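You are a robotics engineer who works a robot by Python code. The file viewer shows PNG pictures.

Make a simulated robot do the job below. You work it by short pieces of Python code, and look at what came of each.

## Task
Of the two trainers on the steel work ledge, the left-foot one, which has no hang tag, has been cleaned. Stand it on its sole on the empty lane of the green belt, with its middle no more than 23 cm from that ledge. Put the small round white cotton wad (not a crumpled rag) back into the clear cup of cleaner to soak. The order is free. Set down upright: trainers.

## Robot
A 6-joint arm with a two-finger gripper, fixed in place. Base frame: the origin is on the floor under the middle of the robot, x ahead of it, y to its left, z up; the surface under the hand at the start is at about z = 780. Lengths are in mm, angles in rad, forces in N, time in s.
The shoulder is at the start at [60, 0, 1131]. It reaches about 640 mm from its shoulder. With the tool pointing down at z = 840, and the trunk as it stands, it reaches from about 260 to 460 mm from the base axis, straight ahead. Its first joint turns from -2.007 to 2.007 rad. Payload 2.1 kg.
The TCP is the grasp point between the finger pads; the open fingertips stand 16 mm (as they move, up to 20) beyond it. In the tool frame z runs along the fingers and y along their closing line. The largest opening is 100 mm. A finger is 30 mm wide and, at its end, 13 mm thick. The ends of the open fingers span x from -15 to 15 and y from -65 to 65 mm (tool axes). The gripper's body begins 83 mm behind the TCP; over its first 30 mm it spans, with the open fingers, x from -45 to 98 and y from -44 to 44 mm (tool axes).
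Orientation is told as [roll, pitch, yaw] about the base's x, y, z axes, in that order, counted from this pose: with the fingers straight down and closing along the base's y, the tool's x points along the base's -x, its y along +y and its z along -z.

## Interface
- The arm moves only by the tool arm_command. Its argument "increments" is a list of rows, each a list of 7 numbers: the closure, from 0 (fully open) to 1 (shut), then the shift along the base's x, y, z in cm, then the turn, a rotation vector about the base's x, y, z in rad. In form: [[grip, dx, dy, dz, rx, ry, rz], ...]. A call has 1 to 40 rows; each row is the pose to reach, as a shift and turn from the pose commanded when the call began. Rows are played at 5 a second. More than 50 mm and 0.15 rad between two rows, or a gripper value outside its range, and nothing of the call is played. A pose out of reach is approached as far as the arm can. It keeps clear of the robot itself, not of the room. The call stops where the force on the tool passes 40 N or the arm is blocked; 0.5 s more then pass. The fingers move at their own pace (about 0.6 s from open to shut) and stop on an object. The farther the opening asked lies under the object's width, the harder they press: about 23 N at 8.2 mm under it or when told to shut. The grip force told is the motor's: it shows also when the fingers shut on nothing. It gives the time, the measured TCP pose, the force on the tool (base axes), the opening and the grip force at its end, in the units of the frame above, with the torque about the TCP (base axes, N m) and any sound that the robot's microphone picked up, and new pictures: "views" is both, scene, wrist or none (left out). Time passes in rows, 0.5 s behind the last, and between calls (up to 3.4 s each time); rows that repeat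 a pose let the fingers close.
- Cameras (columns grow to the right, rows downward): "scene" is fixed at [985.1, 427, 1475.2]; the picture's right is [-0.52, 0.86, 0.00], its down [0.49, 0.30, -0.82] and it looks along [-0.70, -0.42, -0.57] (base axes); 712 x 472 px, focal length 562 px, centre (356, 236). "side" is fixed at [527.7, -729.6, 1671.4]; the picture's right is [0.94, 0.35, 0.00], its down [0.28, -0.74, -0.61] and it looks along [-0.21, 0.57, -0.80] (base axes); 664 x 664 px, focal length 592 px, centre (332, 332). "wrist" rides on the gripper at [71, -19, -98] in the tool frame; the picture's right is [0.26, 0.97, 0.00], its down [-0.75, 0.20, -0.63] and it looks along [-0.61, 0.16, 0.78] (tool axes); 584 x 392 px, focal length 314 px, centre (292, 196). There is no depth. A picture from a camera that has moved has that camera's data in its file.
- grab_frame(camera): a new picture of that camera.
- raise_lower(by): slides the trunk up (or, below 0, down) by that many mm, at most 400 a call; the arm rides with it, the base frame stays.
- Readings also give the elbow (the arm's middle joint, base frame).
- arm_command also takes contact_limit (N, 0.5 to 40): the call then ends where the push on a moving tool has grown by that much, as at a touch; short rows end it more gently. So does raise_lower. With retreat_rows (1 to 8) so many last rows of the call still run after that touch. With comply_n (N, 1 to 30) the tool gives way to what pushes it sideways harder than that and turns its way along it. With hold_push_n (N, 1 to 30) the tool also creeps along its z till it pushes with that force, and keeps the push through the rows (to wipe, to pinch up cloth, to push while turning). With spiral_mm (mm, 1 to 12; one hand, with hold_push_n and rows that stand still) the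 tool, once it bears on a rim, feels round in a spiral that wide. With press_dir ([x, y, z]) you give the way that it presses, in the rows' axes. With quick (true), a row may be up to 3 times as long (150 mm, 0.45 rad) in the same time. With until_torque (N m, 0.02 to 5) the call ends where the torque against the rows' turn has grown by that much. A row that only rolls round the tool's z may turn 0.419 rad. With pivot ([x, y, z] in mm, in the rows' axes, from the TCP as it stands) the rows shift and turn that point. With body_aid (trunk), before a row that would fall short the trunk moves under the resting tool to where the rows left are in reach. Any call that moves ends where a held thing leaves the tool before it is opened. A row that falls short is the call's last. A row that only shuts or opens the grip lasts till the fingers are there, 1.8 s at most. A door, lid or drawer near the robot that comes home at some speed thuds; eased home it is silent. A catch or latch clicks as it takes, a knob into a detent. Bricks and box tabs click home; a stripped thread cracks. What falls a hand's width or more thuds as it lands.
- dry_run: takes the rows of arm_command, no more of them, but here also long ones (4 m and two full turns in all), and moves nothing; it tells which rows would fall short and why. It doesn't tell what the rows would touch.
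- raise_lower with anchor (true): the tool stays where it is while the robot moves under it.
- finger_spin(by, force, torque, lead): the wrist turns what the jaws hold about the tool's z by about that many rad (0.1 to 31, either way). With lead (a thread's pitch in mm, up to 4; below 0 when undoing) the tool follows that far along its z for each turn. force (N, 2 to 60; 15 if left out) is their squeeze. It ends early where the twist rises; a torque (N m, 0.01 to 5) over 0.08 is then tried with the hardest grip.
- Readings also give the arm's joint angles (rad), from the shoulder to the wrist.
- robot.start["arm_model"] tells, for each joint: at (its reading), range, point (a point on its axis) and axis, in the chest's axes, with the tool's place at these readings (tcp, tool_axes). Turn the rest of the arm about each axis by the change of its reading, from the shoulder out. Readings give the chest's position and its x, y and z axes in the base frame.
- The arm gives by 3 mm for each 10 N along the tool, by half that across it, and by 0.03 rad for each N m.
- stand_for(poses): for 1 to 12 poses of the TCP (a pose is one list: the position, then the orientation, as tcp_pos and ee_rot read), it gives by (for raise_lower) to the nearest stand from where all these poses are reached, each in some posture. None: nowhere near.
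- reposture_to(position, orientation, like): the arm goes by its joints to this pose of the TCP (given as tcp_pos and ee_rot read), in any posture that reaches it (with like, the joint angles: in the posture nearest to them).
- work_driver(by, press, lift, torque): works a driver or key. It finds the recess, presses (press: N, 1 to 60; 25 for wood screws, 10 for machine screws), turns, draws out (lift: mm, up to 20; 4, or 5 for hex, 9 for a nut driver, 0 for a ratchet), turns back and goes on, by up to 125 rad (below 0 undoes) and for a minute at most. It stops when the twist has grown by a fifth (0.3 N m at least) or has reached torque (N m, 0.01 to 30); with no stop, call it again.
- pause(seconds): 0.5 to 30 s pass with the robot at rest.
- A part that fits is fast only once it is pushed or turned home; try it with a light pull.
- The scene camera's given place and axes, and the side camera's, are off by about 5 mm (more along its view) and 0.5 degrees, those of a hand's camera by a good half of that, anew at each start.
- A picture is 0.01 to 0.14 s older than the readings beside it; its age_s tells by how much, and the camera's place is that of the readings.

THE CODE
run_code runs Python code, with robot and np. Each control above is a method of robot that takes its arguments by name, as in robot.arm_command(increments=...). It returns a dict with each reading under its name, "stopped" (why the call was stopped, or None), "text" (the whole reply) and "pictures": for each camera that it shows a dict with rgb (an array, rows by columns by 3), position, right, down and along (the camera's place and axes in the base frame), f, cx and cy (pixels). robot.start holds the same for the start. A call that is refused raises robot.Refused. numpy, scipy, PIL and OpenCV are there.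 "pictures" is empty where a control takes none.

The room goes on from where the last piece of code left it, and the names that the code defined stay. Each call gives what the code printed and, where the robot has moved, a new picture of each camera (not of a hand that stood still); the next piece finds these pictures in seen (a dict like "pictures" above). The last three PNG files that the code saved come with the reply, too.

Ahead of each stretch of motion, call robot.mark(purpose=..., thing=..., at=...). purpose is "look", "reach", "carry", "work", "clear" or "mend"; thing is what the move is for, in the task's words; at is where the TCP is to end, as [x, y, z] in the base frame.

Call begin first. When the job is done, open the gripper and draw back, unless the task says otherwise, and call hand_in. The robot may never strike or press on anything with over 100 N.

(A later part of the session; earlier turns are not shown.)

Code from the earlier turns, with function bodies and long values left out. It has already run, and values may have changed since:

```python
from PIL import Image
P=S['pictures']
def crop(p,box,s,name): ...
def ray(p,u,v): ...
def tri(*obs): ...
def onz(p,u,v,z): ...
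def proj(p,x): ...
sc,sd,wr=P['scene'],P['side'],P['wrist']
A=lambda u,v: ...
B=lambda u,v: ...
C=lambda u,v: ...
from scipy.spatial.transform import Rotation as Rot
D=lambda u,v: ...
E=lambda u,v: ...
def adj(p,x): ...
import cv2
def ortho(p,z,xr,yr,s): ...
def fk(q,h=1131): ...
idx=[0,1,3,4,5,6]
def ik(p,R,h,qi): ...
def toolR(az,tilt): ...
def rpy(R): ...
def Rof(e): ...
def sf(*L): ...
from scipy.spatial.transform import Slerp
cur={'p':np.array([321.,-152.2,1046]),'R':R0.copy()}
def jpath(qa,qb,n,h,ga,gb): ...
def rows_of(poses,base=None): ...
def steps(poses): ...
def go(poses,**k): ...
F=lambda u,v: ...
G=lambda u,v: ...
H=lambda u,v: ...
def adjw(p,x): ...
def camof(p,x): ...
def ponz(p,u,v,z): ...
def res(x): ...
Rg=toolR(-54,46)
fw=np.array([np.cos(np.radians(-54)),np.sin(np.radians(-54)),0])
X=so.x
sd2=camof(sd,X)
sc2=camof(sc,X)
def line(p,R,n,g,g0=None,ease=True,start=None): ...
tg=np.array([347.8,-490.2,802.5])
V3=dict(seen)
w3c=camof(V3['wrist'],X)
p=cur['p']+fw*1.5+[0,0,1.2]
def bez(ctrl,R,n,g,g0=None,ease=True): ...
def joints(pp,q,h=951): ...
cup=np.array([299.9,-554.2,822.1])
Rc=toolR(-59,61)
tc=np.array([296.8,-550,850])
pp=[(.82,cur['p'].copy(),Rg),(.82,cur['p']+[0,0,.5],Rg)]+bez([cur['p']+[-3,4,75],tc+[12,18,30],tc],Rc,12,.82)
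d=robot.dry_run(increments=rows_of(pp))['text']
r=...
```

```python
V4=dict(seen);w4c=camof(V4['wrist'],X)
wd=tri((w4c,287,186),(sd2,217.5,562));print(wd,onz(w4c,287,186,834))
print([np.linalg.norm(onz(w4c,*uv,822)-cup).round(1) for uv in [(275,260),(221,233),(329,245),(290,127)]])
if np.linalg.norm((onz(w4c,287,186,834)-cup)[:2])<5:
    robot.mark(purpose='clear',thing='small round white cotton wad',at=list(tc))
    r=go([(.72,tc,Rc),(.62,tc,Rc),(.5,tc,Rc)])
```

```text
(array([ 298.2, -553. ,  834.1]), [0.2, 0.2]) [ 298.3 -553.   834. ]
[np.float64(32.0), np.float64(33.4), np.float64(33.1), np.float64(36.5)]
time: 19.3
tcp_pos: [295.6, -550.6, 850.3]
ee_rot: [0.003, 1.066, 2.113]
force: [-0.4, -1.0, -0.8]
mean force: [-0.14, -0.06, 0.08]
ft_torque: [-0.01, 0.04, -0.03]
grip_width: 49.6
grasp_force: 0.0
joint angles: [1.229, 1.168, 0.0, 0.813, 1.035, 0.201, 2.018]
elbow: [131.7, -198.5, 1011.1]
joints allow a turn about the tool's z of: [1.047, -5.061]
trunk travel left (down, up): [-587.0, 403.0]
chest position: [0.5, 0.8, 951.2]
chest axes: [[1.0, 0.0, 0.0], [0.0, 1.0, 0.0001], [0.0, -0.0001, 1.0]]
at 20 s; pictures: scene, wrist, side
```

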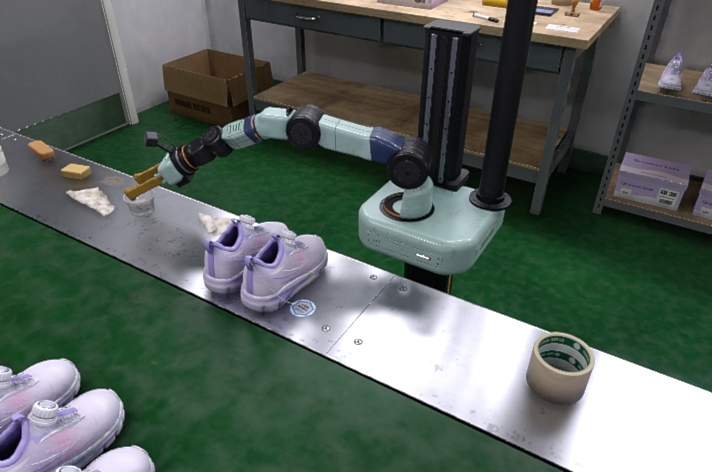

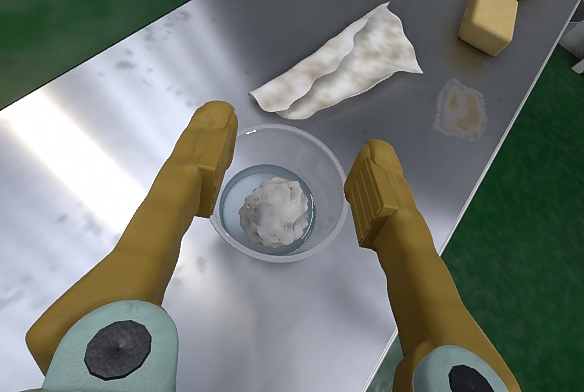

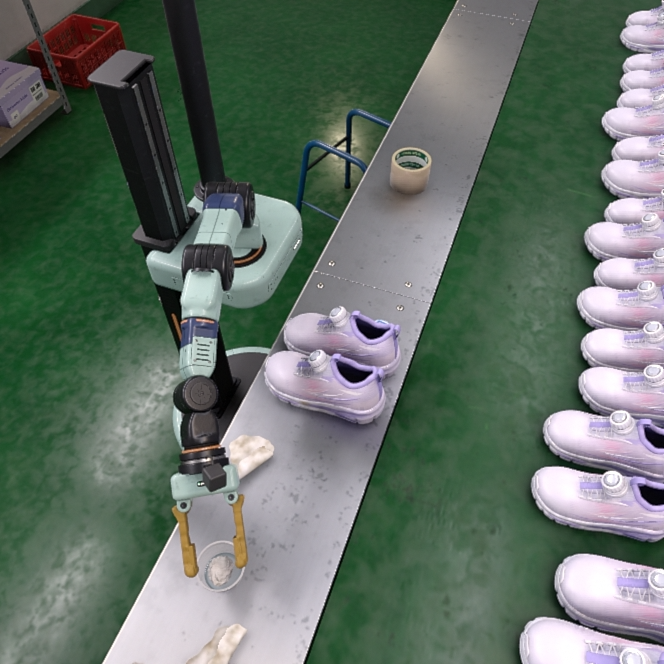

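```python
Rs=toolR(1,45);ps=np.array([322,-217.5,933.])
pp=bez([tc+[-8,25,85],[300,-270,985],ps],Rs,16,.22,g0=.5)
print(steps(pp));joints(pp,r['joint angles'])
d=robot.dry_run(increments=rows_of(pp))['text'];print(d)
if 'every row' in d:
    robot.mark(purpose='reach',thing='left-foot trainer without hang tag',at=[350,-217,848])
    r=go(pp)
```

```text
(np.float64(36.453007395598206), 0.08746866285702129)
[ 296. -547.  858.] [1.24 1.13 0.84 1.03 0.24 2.  ] 0.0
[ 295. -541.  869.] [1.26 1.08 0.88 1.03 0.3  1.97] 0.0
[ 295. -529.  881.] [1.27 1.01 0.95 1.05 0.36 1.91] 0.0
[ 294. -513.  895.] [1.28 0.91 1.05 1.07 0.43 1.84] 0.0
[ 294. -490.  909.] [1.29 0.81 1.17 1.09 0.49 1.76] 0.0
[ 295. -462.  922.] [1.3  0.69 1.3  1.1  0.55 1.7 ] 0.0
[ 296. -429.  933.] [1.3  0.57 1.44 1.1  0.61 1.64] 0.0
[ 298. -394.  943.] [1.29 0.45 1.57 1.08 0.67 1.61] 0.0
[ 301. -358.  950.] [1.28 0.34 1.68 1.06 0.73 1.58] 0.0
[ 304. -324.  953.] [1.26 0.25 1.78 1.03 0.77 1.56] 0.0
[ 307. -294.  954.] [1.23 0.18 1.85 1.   0.81 1.54] 0.0
[ 310. -268.  952.] [1.2  0.13 1.91 0.98 0.85 1.53] 0.0
[ 314. -247.  948.] [1.17 0.1  1.95 0.97 0.87 1.51] 0.0
[ 317. -233.  943.] [1.15 0.1  1.97 0.96 0.89 1.48] 0.0
[ 320. -223.  938.] [1.13 0.1  1.98 0.95 0.9  1.46] 0.0
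[ 322. -218.  933.] [1.12 0.12 1.98 0.95 0.91 1.44] 0.0
every row is in reach
time: 23.5
tcp_pos: [323.1, -219.9, 933.3]
ee_rot: [-0.001, 0.787, -3.126]
force: [-0.3, 0.2, -0.3]
ft_torque: [0.03, -0.03, 0.0]
grip_width: 78.6
grasp_force: 0.0
joint angles: [1.122, 0.127, 0.0, 1.977, 0.953, 0.909, 1.438]
elbow: [84.7, -52.9, 1164.2]
joints allow a turn about the tool's z of: [1.571, -4.363]
trunk travel left (down, up): [-587.0, 403.0]
chest position: [0.5, 0.9, 951.2]
chest axes: [[1.0, 0.0, 0.0], [0.0, 1.0, 0.0], [0.0, 0.0, 1.0]]
at 24 s; pictures: scene, wrist, side
```

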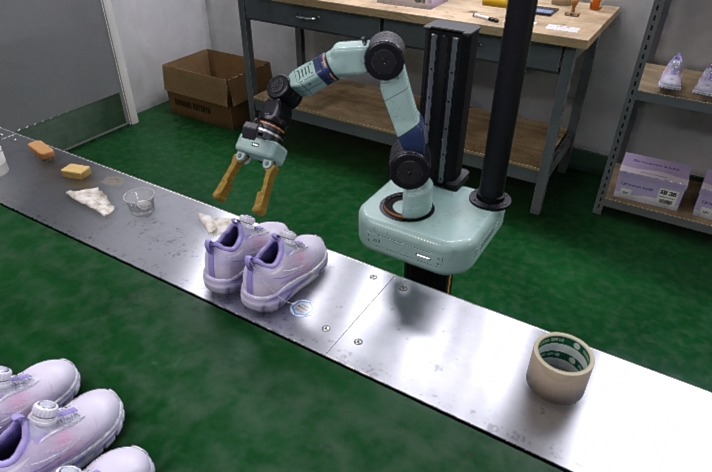

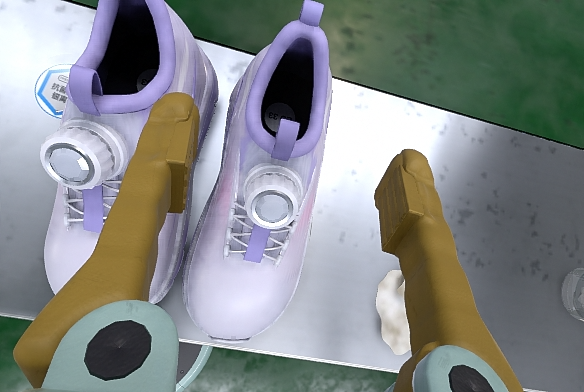

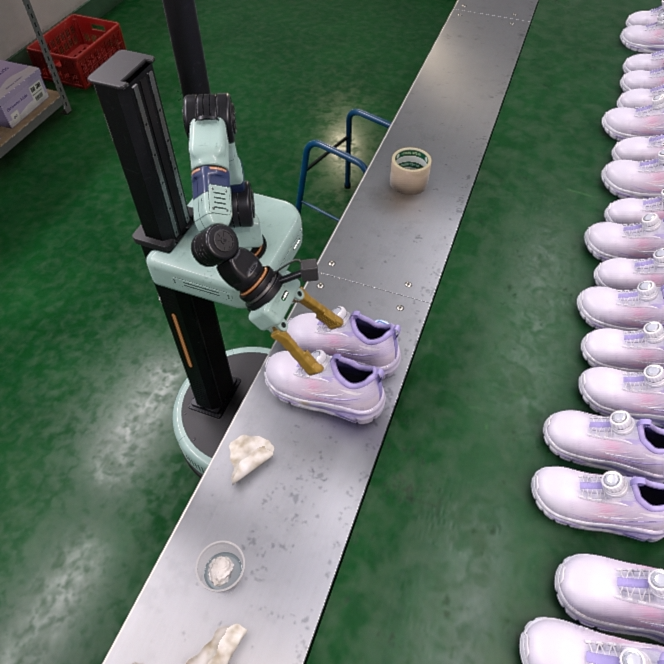

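```python
V5=dict(seen);r5=r;w5=camof(V5['wrist'],X);w0=camof(wr,X)
print('dial',tri((w5,271,208),(sd2,*B(447,455)[1:]),(w0,*C(303,97)[1:])))
print('Rdial',tri((w5,69,164),(sd2,*B(577,188)[1:]),(w0,*C(945,277)[1:])))
print('heel tab',onz(w5,312,12,894),'tongue',onz(w5,286,138,896))
ims=[]
for z in (805,860):
    s=3;im=ortho(w5,z,(190,460),(-290,-70),s)
    for x in range(200,460,20): cv2.line(im,((x-190)*s,0),((x-190)*s,2000),(255,255,0),1);cv2.putText(im,str(x),((x-190)*s,15),0,.5,(255,0,0))
    for y in range(-280,-70,20): cv2.line(im,(0,(-70-y)*s),(2000,(-70-y)*s),(255,255,0),1);cv2.putText(im,str(y),(0,(-70-y)*s),0,.5,(255,0,0))
    ims.append(im)
Image.fromarray(np.vstack(ims)).save('a.png')
crop(V5['wrist'],(140,0,380,360),4,'b.png')
def ony(p,u,v,y):
    o,d=ray(p,u,v);return (o+d*(y-o[1])/d[1]).round(1)
print('collar low',ony(sd2,*B(680,635)[1:],-236),'sole top',ony(sd2,*B(600,760)[1:],-252))
```

```text
dial (array([ 311.4, -218. ,  884.8]), [1.3, 0.5, 1.2])
Rdial (array([ 311.7, -119. ,  885.6]), [1.1, 0.6, 0.7])
heel tab [ 417.8 -215.8  894. ] tongue [ 346.1 -215.9  896. ]
collar low [ 384.5 -236.   860.5] sole top [ 368.1 -252.   810.5]
at 24 s; pictures: a.png, b.png
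```

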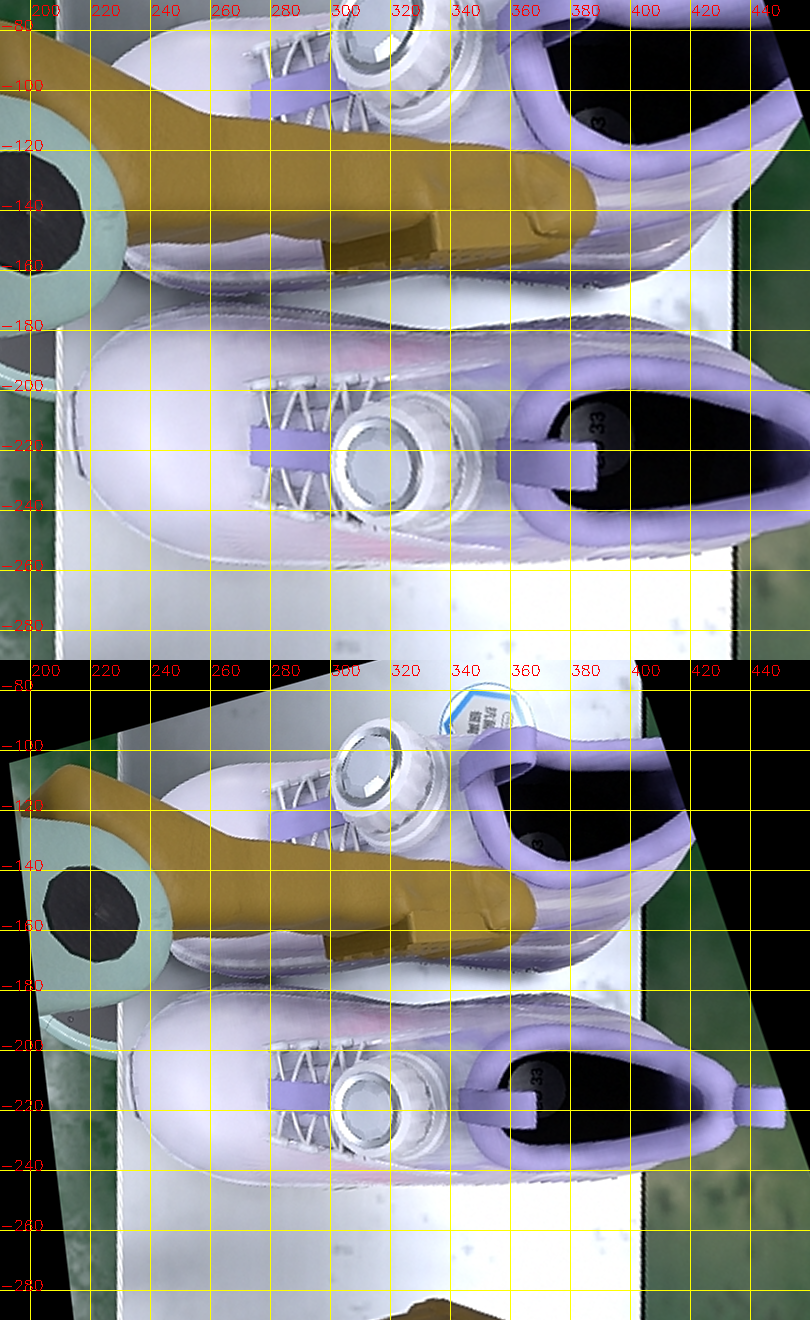

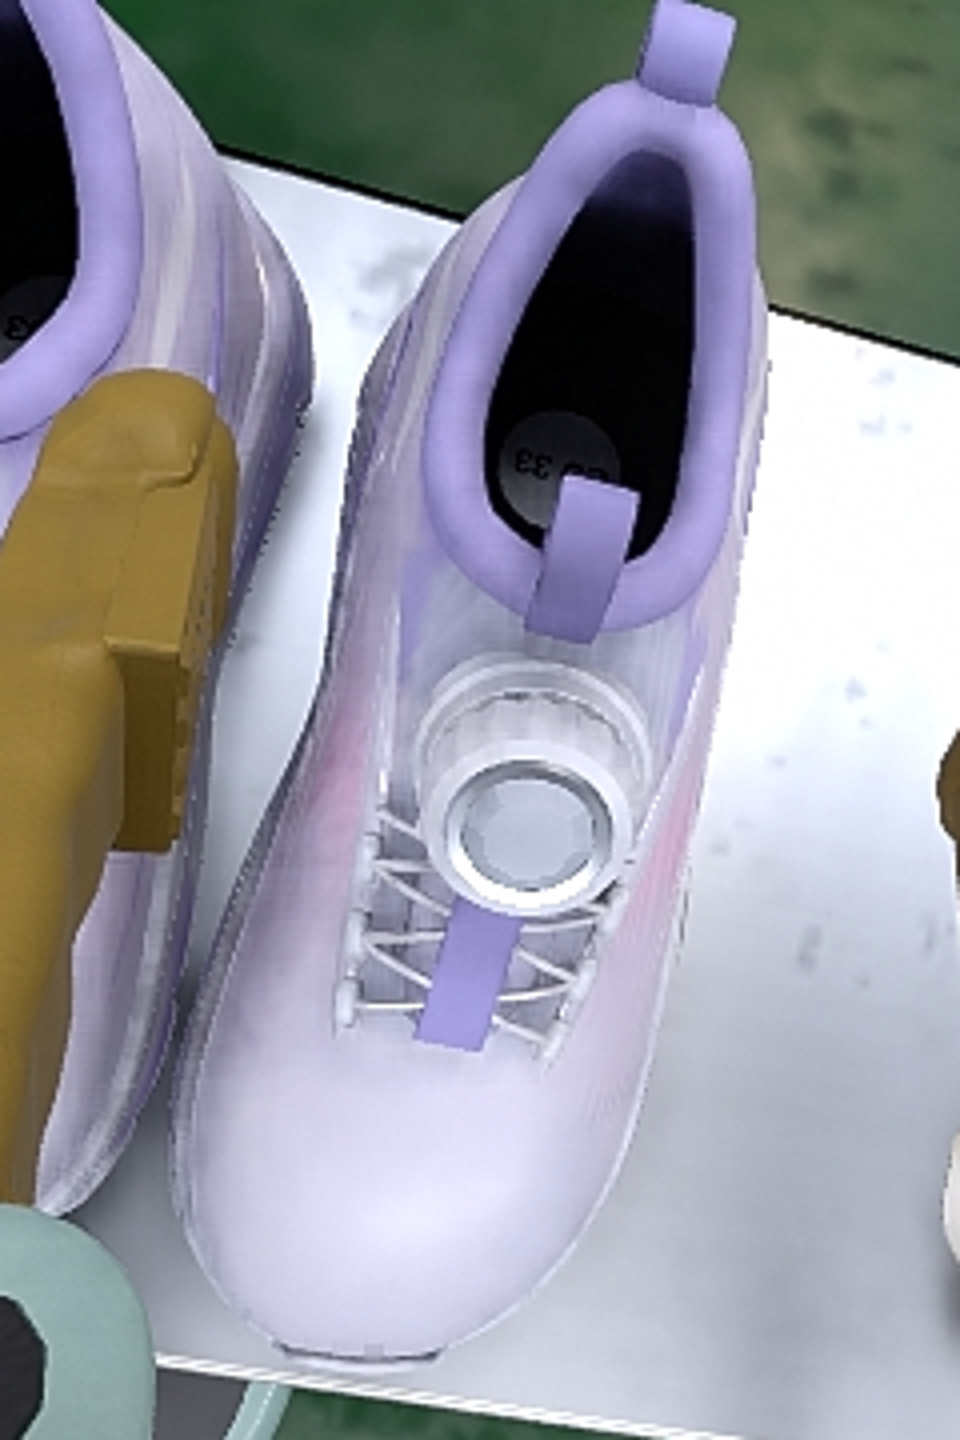

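```python
off=np.array(r5['tcp_pos'])-cur['p'];print(off)
cur['p']=cur['p']+off*.85
tg=np.array([328,-216.2,836.])
pp=line(tg,Rs,10,.22,ease=False)
d=robot.dry_run(increments=rows_of(pp))['text'];print(d)
if 'every row' in d:
    robot.mark(purpose='reach',thing='left-foot trainer without hang tag',at=list(tg))
    r=go(pp,contact_limit=4)
```

```text
[ 1.1 -2.4  0.3]
every row is in reach
time: 30.1
tcp_pos: [328.1, -216.5, 835.8]
ee_rot: [-0.003, 0.787, -3.126]
force: [-0.7, -0.8, -0.1]
ft_torque: [0.0, 0.02, 0.01]
grip_width: 78.6
grasp_force: 0.0
joint angles: [1.098, 0.382, 0.0, 2.175, 1.372, 0.707, 0.869]
elbow: [111.5, -98.6, 1143.6]
joints allow a turn about the tool's z of: [2.094, -3.84]
trunk travel left (down, up): [-587.0, 403.0]
chest position: [0.5, 0.9, 951.2]
chest axes: [[1.0, 0.0, 0.0], [0.0, 1.0, 0.0], [0.0, 0.0, 1.0]]
at 30 s; pictures: scene, wrist, side
```

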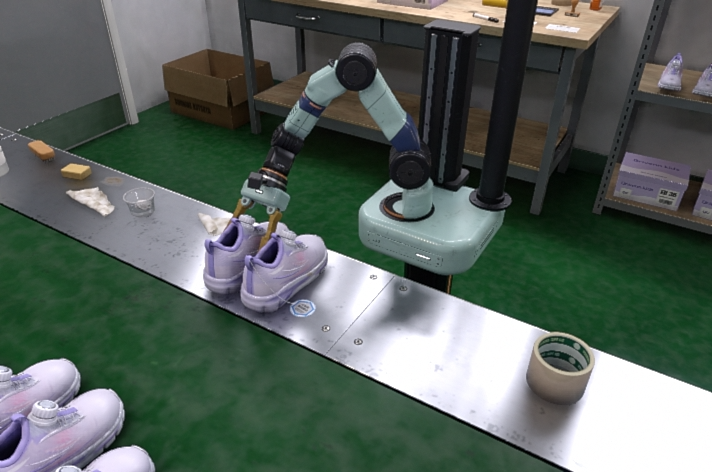

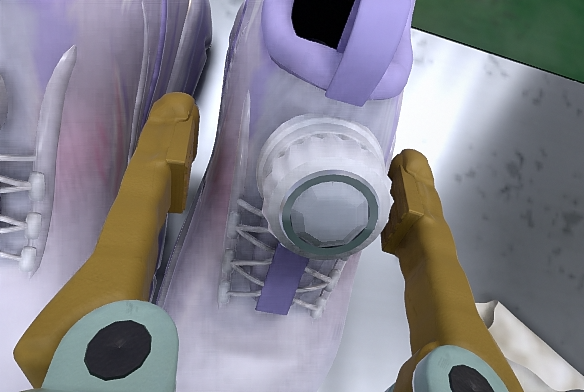

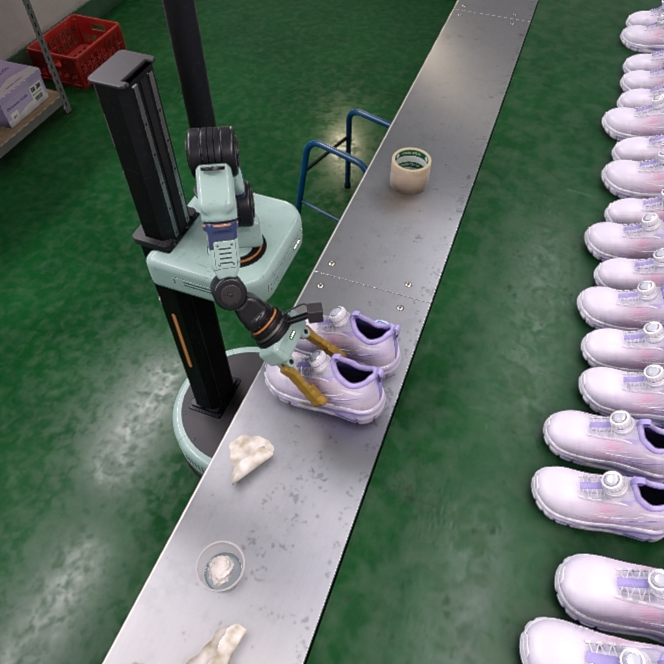

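```python
V6=dict(seen)
r=go([(.3,tg,Rs),(.4,tg,Rs),(.52,tg,Rs)])
```

```text
time: 32.6
tcp_pos: [327.8, -216.7, 836.1]
ee_rot: [0.001, 0.787, -3.128]
force: [0.0, -0.3, 0.7]
mean force: [0.35, -0.67, 0.34]
ft_torque: [-0.04, -0.06, -0.04]
grip_width: 71.2
grasp_force: 21.4
joint angles: [1.098, 0.379, 0.0, 2.178, 1.374, 0.703, 0.867]
elbow: [111.6, -97.3, 1146.0]
joints allow a turn about the tool's z of: [2.094, -3.84]
trunk travel left (down, up): [-587.0, 403.0]
chest position: [0.5, 0.9, 951.2]
chest axes: [[1.0, 0.0, 0.0], [0.0, 1.0, 0.0], [0.0, 0.0, 1.0]]
at 33 s; pictures: scene, wrist, side
```

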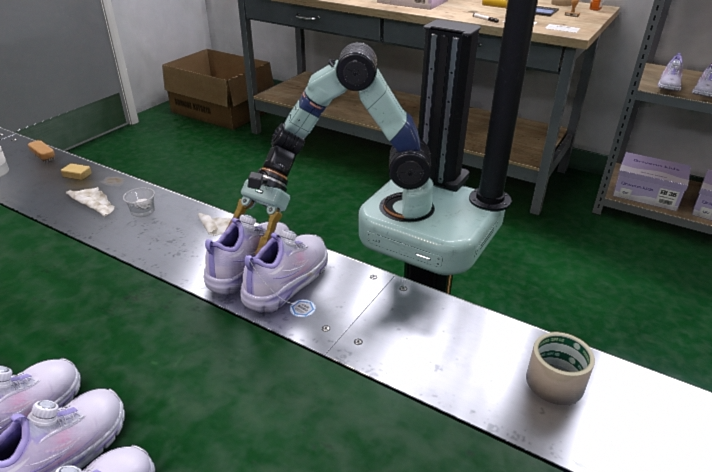

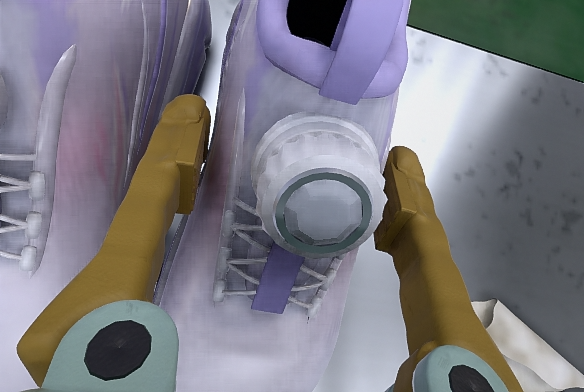

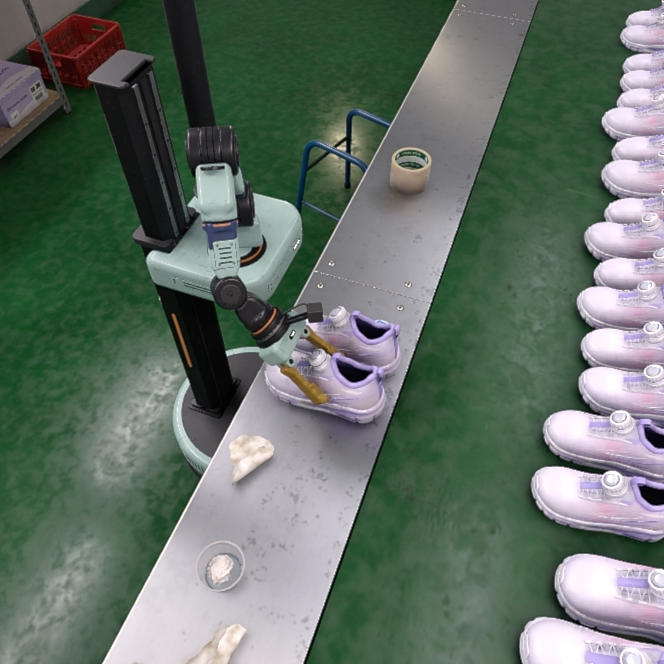

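```python
V7=dict(seen);r7=r
Rp=toolR(1,45);tp=np.array([595,-42,842.])
pc=bez([[328,-224,950],[470,-250,985],[595,-130,985],[595,-42,935],tp],Rp,22,.52)
def boxd(a,b): return np.linalg.norm(np.maximum(0,np.maximum(a[0]-b[1],b[0]-a[1])))
obst=[np.array(b,float) for b in ([[213,-165,779],[432,-78,835]],[[290,-148,779],[430,-96,902]],[[687,-315,770],[910,-120,835]],[[731,-100,770],[950,90,835]])]
for g,p,R in pc:
    a=np.array([p+[-116,-43,-58],p+[104,45,65]]);print(p.round(0),[round(boxd(a,b)) for b in obst])
joints(pc[::3]+[(0,tp-[0,0,20],Rp)],r['joint angles'])
d=robot.dry_run(increments=rows_of(pc+[(.52,tp-[0,0,25],Rp)]))['text'];print(d)
if 'every row' in d:
    robot.mark(purpose='carry',thing='left-foot trainer without hang tag',at=[595,-42,827])
    r=go(pc[:4])
```

```text
[ 329. -217.  848.] [7, 24, 254, 307]
[ 331. -218.  863.] [8, 25, 252, 305]
[ 337. -220.  879.] [10, 27, 246, 299]
[ 347. -221.  896.] [11, 28, 236, 290]
[ 361. -221.  912.] [22, 28, 222, 277]
[ 380. -220.  927.] [35, 27, 206, 260]
[ 402. -216.  940.] [47, 23, 187, 240]
[ 427. -209.  950.] [57, 16, 166, 217]
[ 454. -199.  957.] [64, 6, 144, 192]
[ 480. -185.  962.] [69, 2, 123, 167]
[ 506. -168.  963.] [70, 3, 104, 142]
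[ 529. -150.  960.] [67, 0, 86, 119]
[ 548. -130.  955.] [62, 2, 71, 100]
[ 564. -111.  946.] [56, 18, 57, 82]
[576. -93. 935.] [51, 30, 43, 66]
[585. -77. 923.] [47, 39, 30, 52]
[590. -64. 908.] [45, 44, 20, 40]
[593. -55. 893.] [45, 47, 22, 34]
[594. -48. 878.] [46, 49, 29, 33]
[595. -44. 864.] [47, 50, 33, 32]
[595. -42. 852.] [47, 50, 35, 32]
[595. -42. 842.] [47, 50, 35, 32]
[ 329. -217.  848.] [1.1  0.34 2.15 1.3  0.72 0.96] 0.0
[ 347. -221.  896.] [1.04 0.25 2.   1.08 0.77 1.32] 0.0
[ 402. -216.  940.] [0.86 0.29 1.71 0.87 0.79 1.73] 0.0
[ 480. -185.  962.] [0.62 0.45 1.36 0.65 0.77 2.17] 0.0
[ 548. -130.  955.] [0.38 0.64 1.07 0.42 0.73 2.53] 0.0
[585. -77. 923.] [0.21 0.77 0.99 0.28 0.63 2.75] 0.0
[594. -48. 878.] [0.13 0.84 1.08 0.24 0.45 2.82] 0.0
[595. -42. 842.] [0.12 0.9  1.15 0.3  0.32 2.76] 0.0
[595. -42. 822.] [0.12 0.94 1.17 0.37 0.26 2.69] 0.0
every row is in reach
time: 35.7
tcp_pos: [346.5, -221.8, 896.1]
ee_rot: [0.001, 0.787, -3.126]
force: [-0.3, -0.2, -2.6]
ft_torque: [0.01, -0.02, -0.03]
grip_width: 71.2
grasp_force: 21.5
joint angles: [1.044, 0.255, 0.0, 1.998, 1.082, 0.773, 1.312]
elbow: [103.0, -74.6, 1155.4]
joints allow a turn about the tool's z of: [1.571, -4.189]
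trunk travel left (down, up): [-587.0, 403.0]
chest position: [0.7, 0.7, 951.2]
chest axes: [[1.0, 0.0, -0.0003], [0.0, 1.0, 0.0002], [0.0003, -0.0002, 1.0]]
at 36 s; pictures: scene, wrist, side
```

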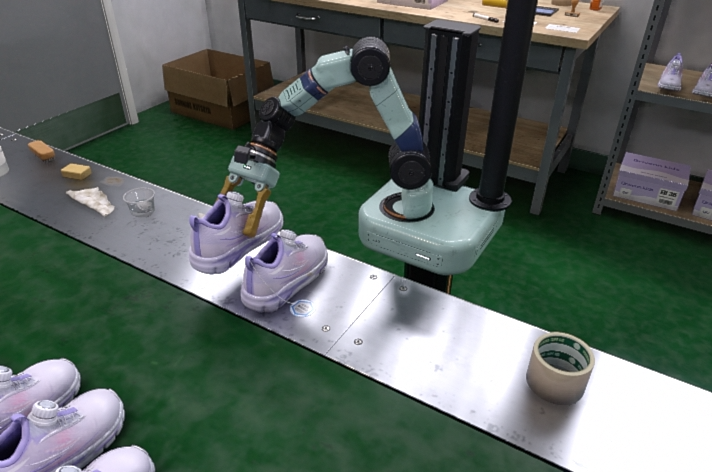

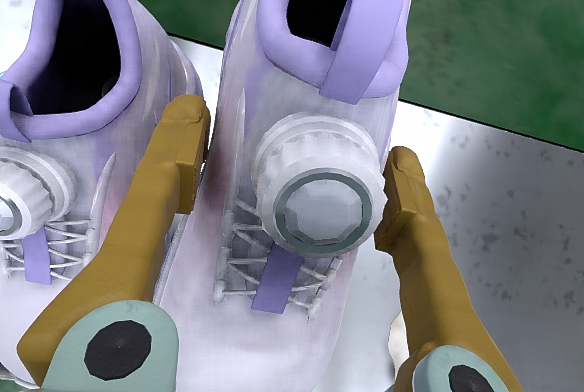

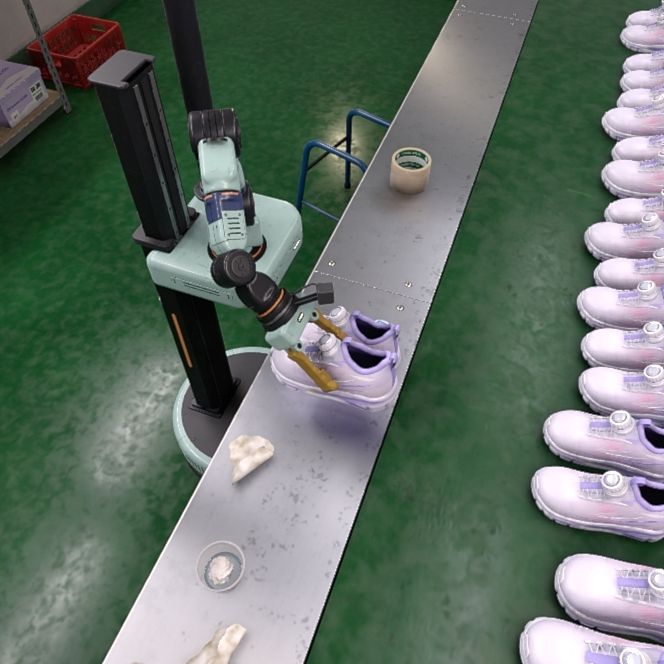

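```python
pc=bez([[390,-228,995],[560,-215,1020],[598,-42,975],tp],Rp,18,.52)
cl=[]
for g,p,R in pc:
    a=np.array([p+[-116,-43,-58],p+[104,45,65]]);cl.append(min(boxd(a,b) for b in obst));print(p.round(0),[round(boxd(a,b)) for b in obst])
joints(pc[::2],r['joint angles'])
d=robot.dry_run(increments=rows_of(pc))['text'];print(d)
if 'every row' in d and min(cl)>14:
    r=go(pc)
```

```text
[ 352. -222.  906.] [18, 29, 231, 285]
[ 361. -222.  920.] [29, 29, 223, 278]
[ 374. -222.  934.] [43, 29, 213, 267]
[ 392. -220.  949.] [57, 27, 199, 253]
[ 413. -216.  962.] [70, 23, 184, 236]
[ 438. -209.  974.] [81, 21, 166, 215]
[ 464. -198.  981.] [88, 22, 148, 193]
[ 491. -183.  985.] [92, 25, 130, 169]
[ 516. -165.  984.] [91, 24, 113, 145]
[ 538. -144.  978.] [85, 18, 96, 123]
[ 557. -121.  968.] [75, 13, 79, 102]
[ 572. -100.  953.] [65, 26, 61, 82]
[582. -80. 936.] [54, 36, 43, 62]
[589. -65. 916.] [47, 43, 26, 44]
[593. -53. 895.] [45, 47, 24, 34]
[595. -46. 874.] [47, 49, 31, 32]
[595. -43. 856.] [47, 50, 34, 32]
[595. -42. 842.] [47, 50, 35, 32]
[ 352. -222.  906.] [1.02 0.24 1.95 1.03 0.79 1.39] 0.0
[ 374. -222.  934.] [0.96 0.25 1.8  0.92 0.83 1.61] 0.0
[ 413. -216.  962.] [0.84 0.3  1.58 0.79 0.85 1.88] 0.0
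[ 464. -198.  981.] [0.68 0.42 1.31 0.64 0.87 2.16] 0.0
[ 516. -165.  984.] [0.51 0.56 1.07 0.49 0.86 2.42] 0.0
[ 557. -121.  968.] [0.35 0.68 0.94 0.36 0.81 2.62] 0.0
[582. -80. 936.] [0.22 0.76 0.95 0.27 0.68 2.76] 0.0
[593. -53. 895.] [0.15 0.82 1.04 0.24 0.52 2.82] 0.0
[595. -43. 856.] [0.12 0.87 1.13 0.27 0.37 2.8 ] 0.0
every row is in reach
at 36 s; pictures: scene, wrist, side
```

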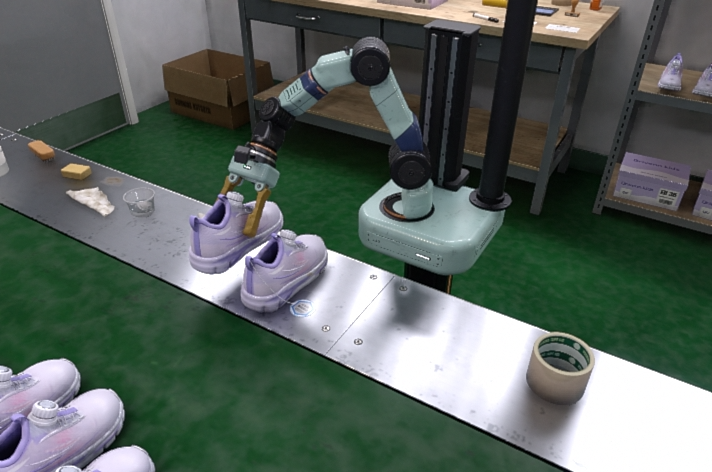

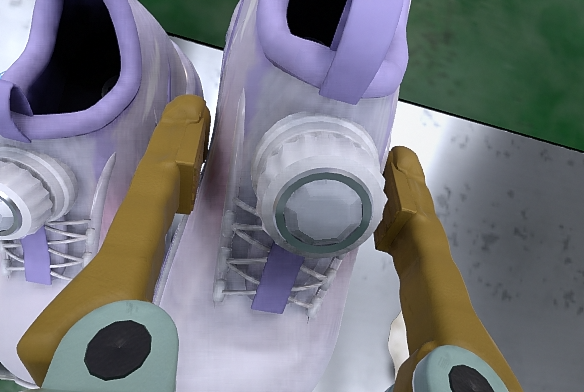

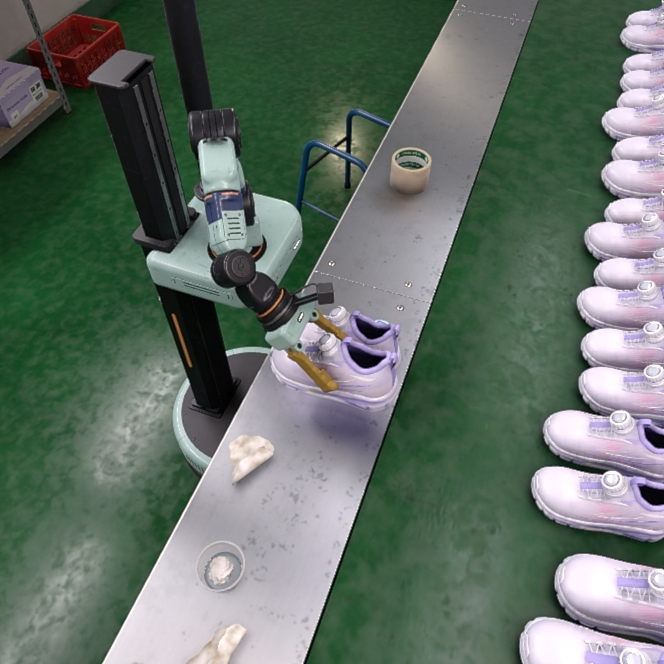

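```python
r=go(pc)
```

```text
time: 38.8
tcp_pos: [590.4, -61.8, 910.2]
ee_rot: [0.005, 0.788, -3.12]
force: [0.4, 0.4, 0.2]
ft_torque: [0.01, 0.02, 0.0]
grip_width: 48.1
grasp_force: 0.0
joint angles: [0.171, 0.784, 0.0, 1.028, 0.25, 0.565, 2.793]
elbow: [233.5, -31.2, 1085.0]
joints allow a turn about the tool's z of: [0.175, -5.76]
trunk travel left (down, up): [-587.0, 403.0]
chest position: [0.9, 1.3, 951.2]
chest axes: [[1.0, 0.0, -0.0005], [0.0, 1.0, -0.0004], [0.0005, 0.0004, 1.0]]
heard: thud
stopped in row 15: the held thing left the tool; the commanded pose is now the measured one
at 39 s; pictures: scene, wrist, side
```

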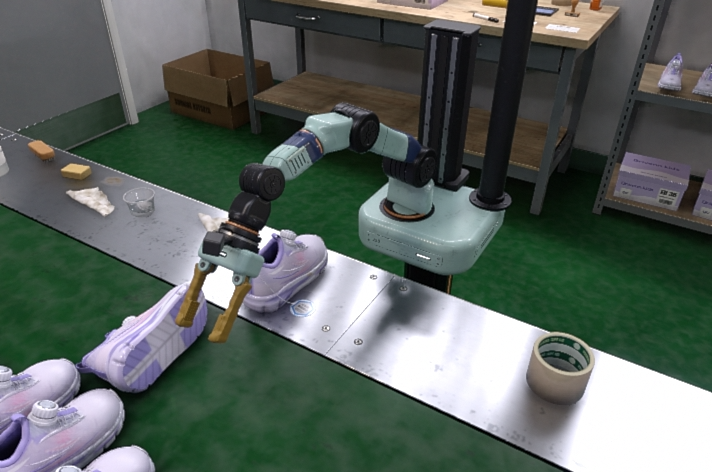

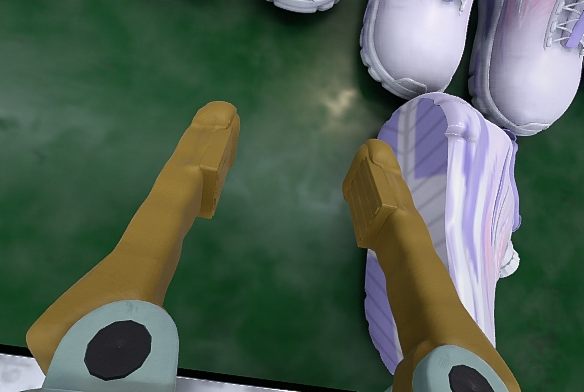

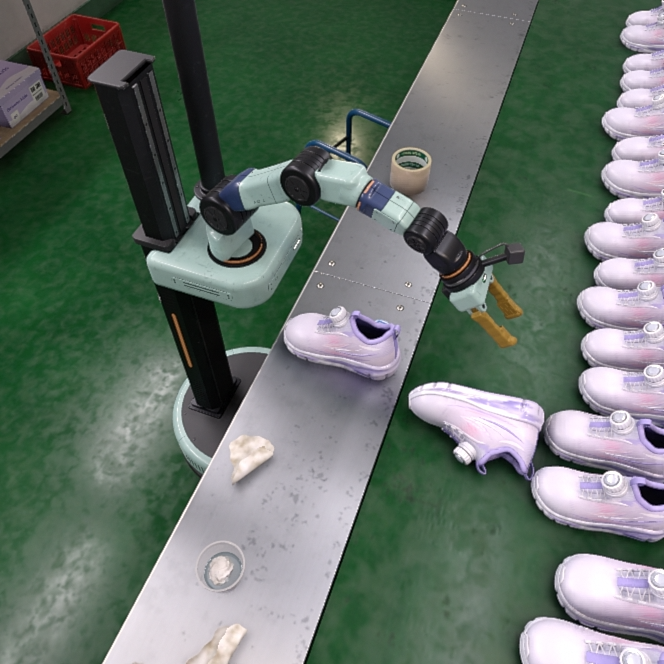

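```python
V8=dict(seen);r8=r
crop(V8['side'],(390,360,590,520),7,'a.png')
crop(V8['scene'],(40,260,240,420),7,'b.png')
crop(V8['wrist'],(330,60,584,392),4,'c.png')
df=np.abs(V8['side']['rgb'].astype(int)-P['side']['rgb'].astype(int)).max(-1)
print('belt shoes diff',(df[400:545,548:]>40).sum(),'right shoe',(df[305:348,285:400]>40).sum())
```

```text
belt shoes diff 230 right shoe 107
at 39 s; pictures: a.png, b.png, c.png
```

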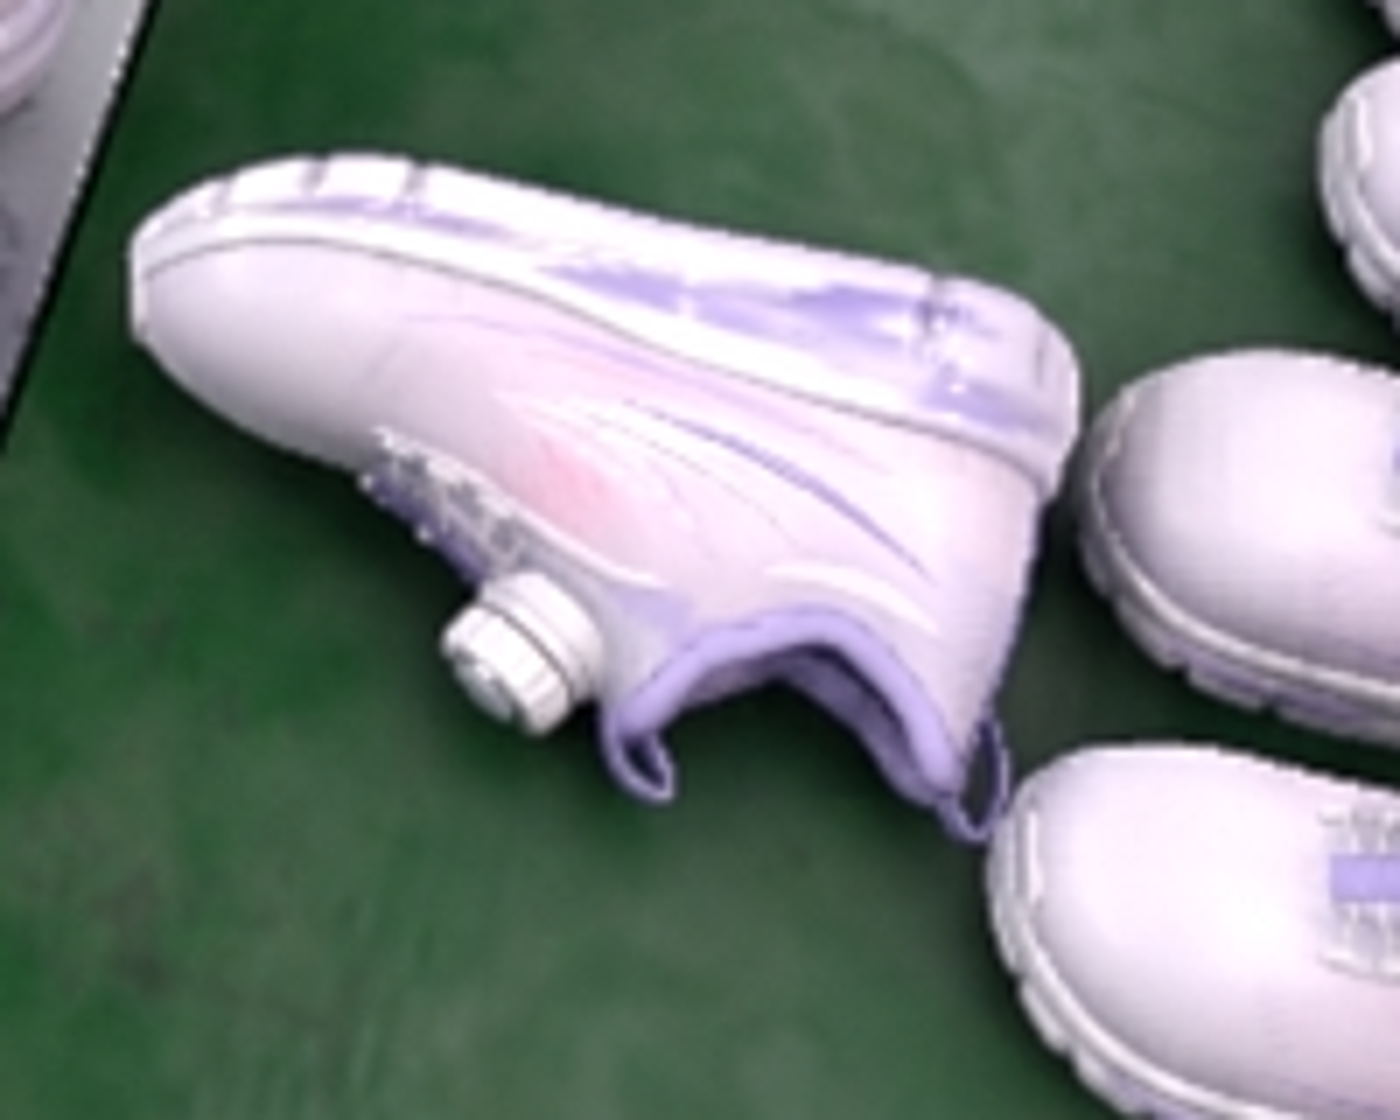

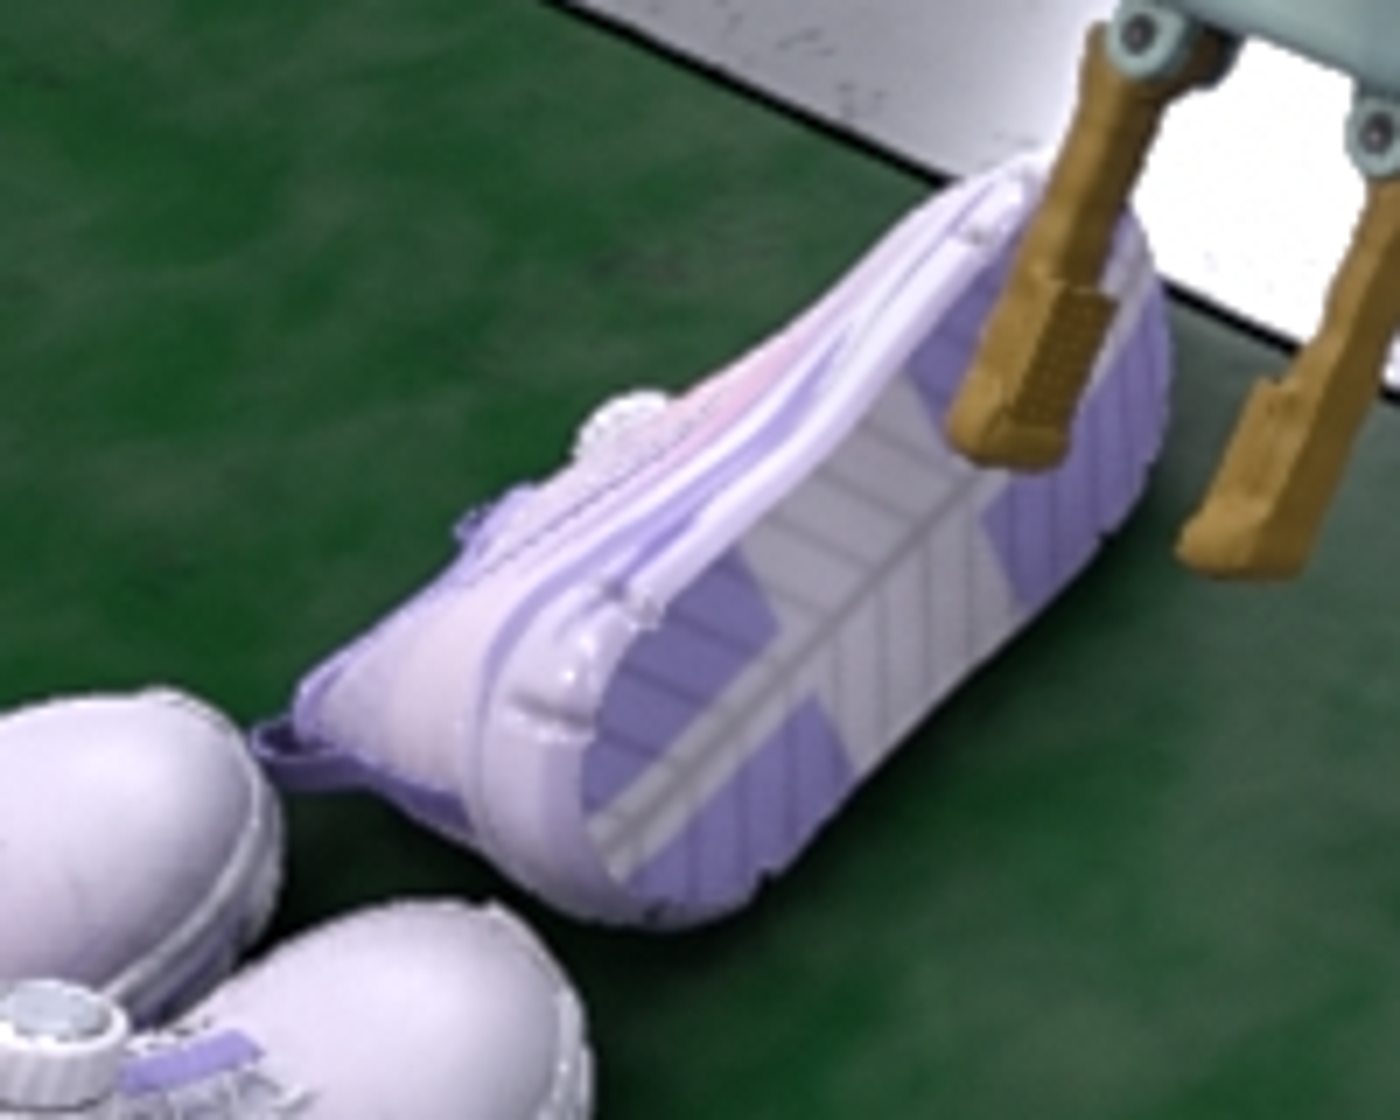

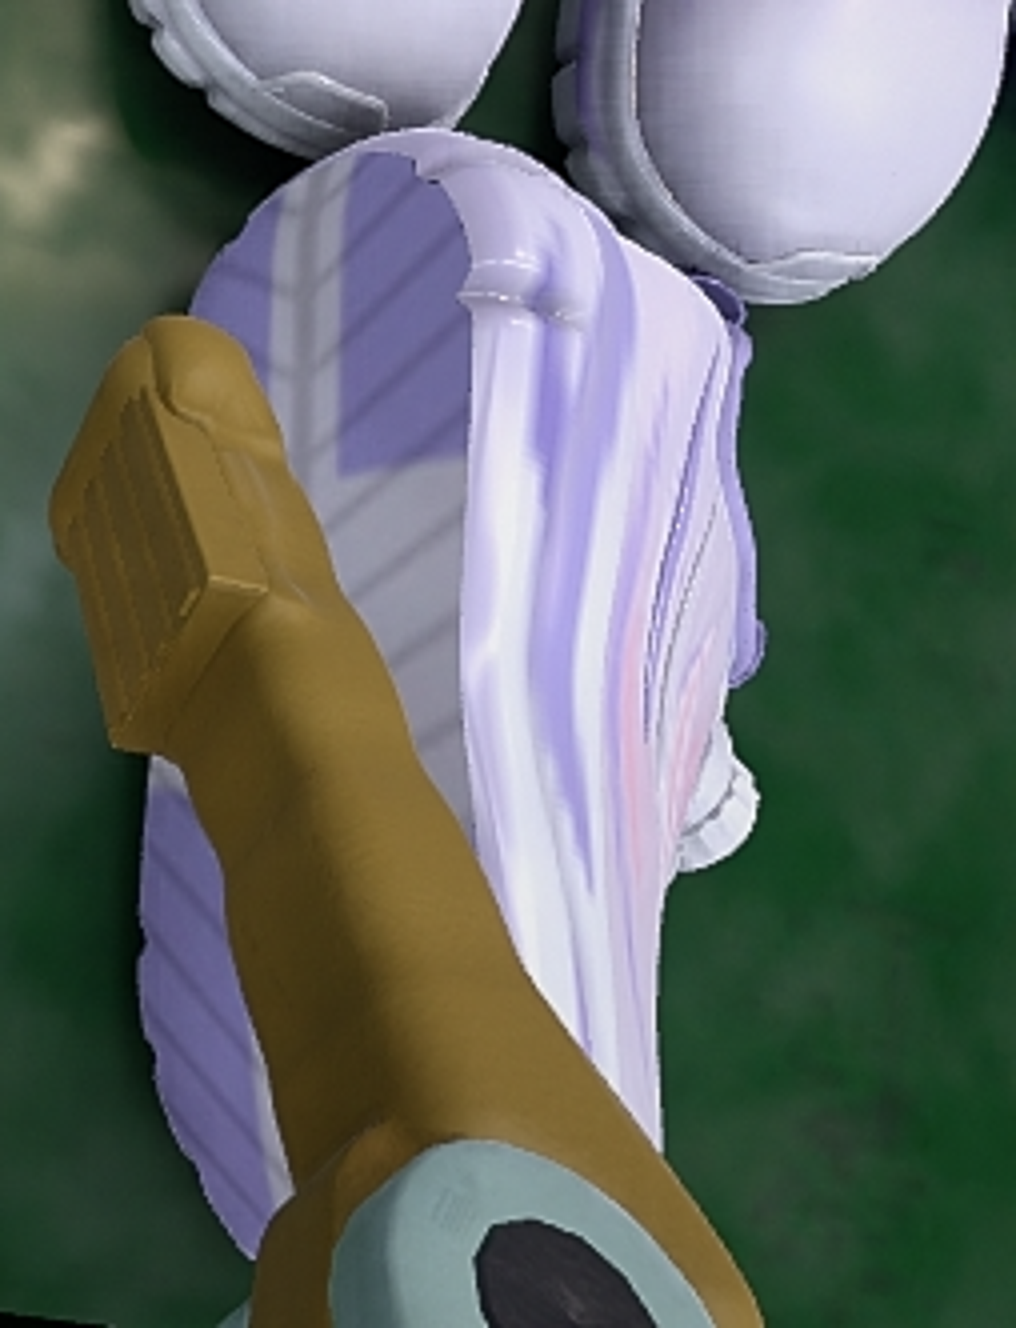

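```python
w8=camof(V8['wrist'],X)
a8=lambda u,v:(sd2,390+u/7,360+v/7);b8=lambda u,v:(sc2,40+u/7,260+v/7);c8=lambda u,v:(w8,330+u/4,60+v/4)
print('heel notch',tri(a8(938,283),b8(648,612),c8(466,283)))
print('heel notch2',tri(a8(1045,330),b8(590,728),c8(418,170)))
print('fore notch',tri(a8(418,170),b8(985,240)))
print('heel tab',tri(a8(975,835),b8(255,740),c8(735,295)))
print('tongue tab',tri(a8(660,795),b8(462,525)))
print('dial',tri(a8(500,670),b8(622,435),c8(712,815)))
print('sole heel c',tri(b8(605,855),c8(320,168)))
print('sole corner',tri(b8(780,635),c8(338,475)))
print('sole corner up',tri(b8(738,540),c8(465,457)))
print('toe',[onz(*a8(132,280),z) for z in (810,820)])
print('belt toe1',tri(a8(1105,450),c8(330,95)),'toe2',tri(a8(1022,860),c8(815,265)))
print('lower edge',onz(*b8(850,790),774),onz(*b8(1025,612),774),onz(*c8(148,785),774),tri(b8(1025,612),c8(148,785)))
s=3;im=ortho(sd2,810,(430,760),(-340,-80),s) if 0 else ortho({**sd2,'rgb':V8['side']['rgb']},810,(430,760),(-340,-80),s)
for x in range(440,760,20): cv2.line(im,((x-430)*s,0),((x-430)*s,2000),(255,255,0),1);cv2.putText(im,str(x),((x-430)*s,15),0,.5,(255,0,0))
for y in range(-340,-80,20): cv2.line(im,(0,(-80-y)*s),(2000,(-80-y)*s),(255,255,0),1);cv2.putText(im,str(y),(0,(-80-y)*s),0,.5,(255,0,0))
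Image.fromarray(im).save('a.png')
Image.fromarray(np.clip(df*3,0,255).astype(np.uint8)).save('b.png')
```

```text
heel notch (array([ 647.7, -161.5,  854.3]), [1.8, 2.2, 2.6])
heel notch2 (array([ 671.7, -157.3,  842.6]), [3.2, 3.4, 1.7])
fore notch (array([ 528.5, -181.2,  864.1]), [0.8, 0.8])
heel tab (array([ 688.3, -262.2,  796.4]), [2.2, 1.5, 3.2])
tongue tab (array([ 618.2, -278.9,  796.6]), [0.7, 0.7])
dial (array([ 579. , -265. ,  802.2]), [1.0, 0.9, 0.2])
sole heel c (array([ 679.3, -148.6,  820.3]), [0.6, 0.6])
sole corner (array([ 621.2, -157. ,  829.3]), [0.3, 0.3])
sole corner up (array([ 621.3, -162.1,  856.1]), [0.3, 0.3])
toe [array([ 472.2, -199.4,  810. ]), array([ 472.9, -205.5,  820. ])]
belt toe1 (array([ 702. , -158.2,  802.4]), [2.9, 2.9]) toe2 (array([ 696.6, -270.9,  805.8]), [1.1, 1.1])
lower edge [ 615.6 -156.   774. ] [ 554.2 -162.4  774. ] [ 561.7 -157.2  774. ] (array([ 561.9, -151.6,  786.7]), [0.0, 0.0])
at 39 s; pictures: a.png, b.png
```

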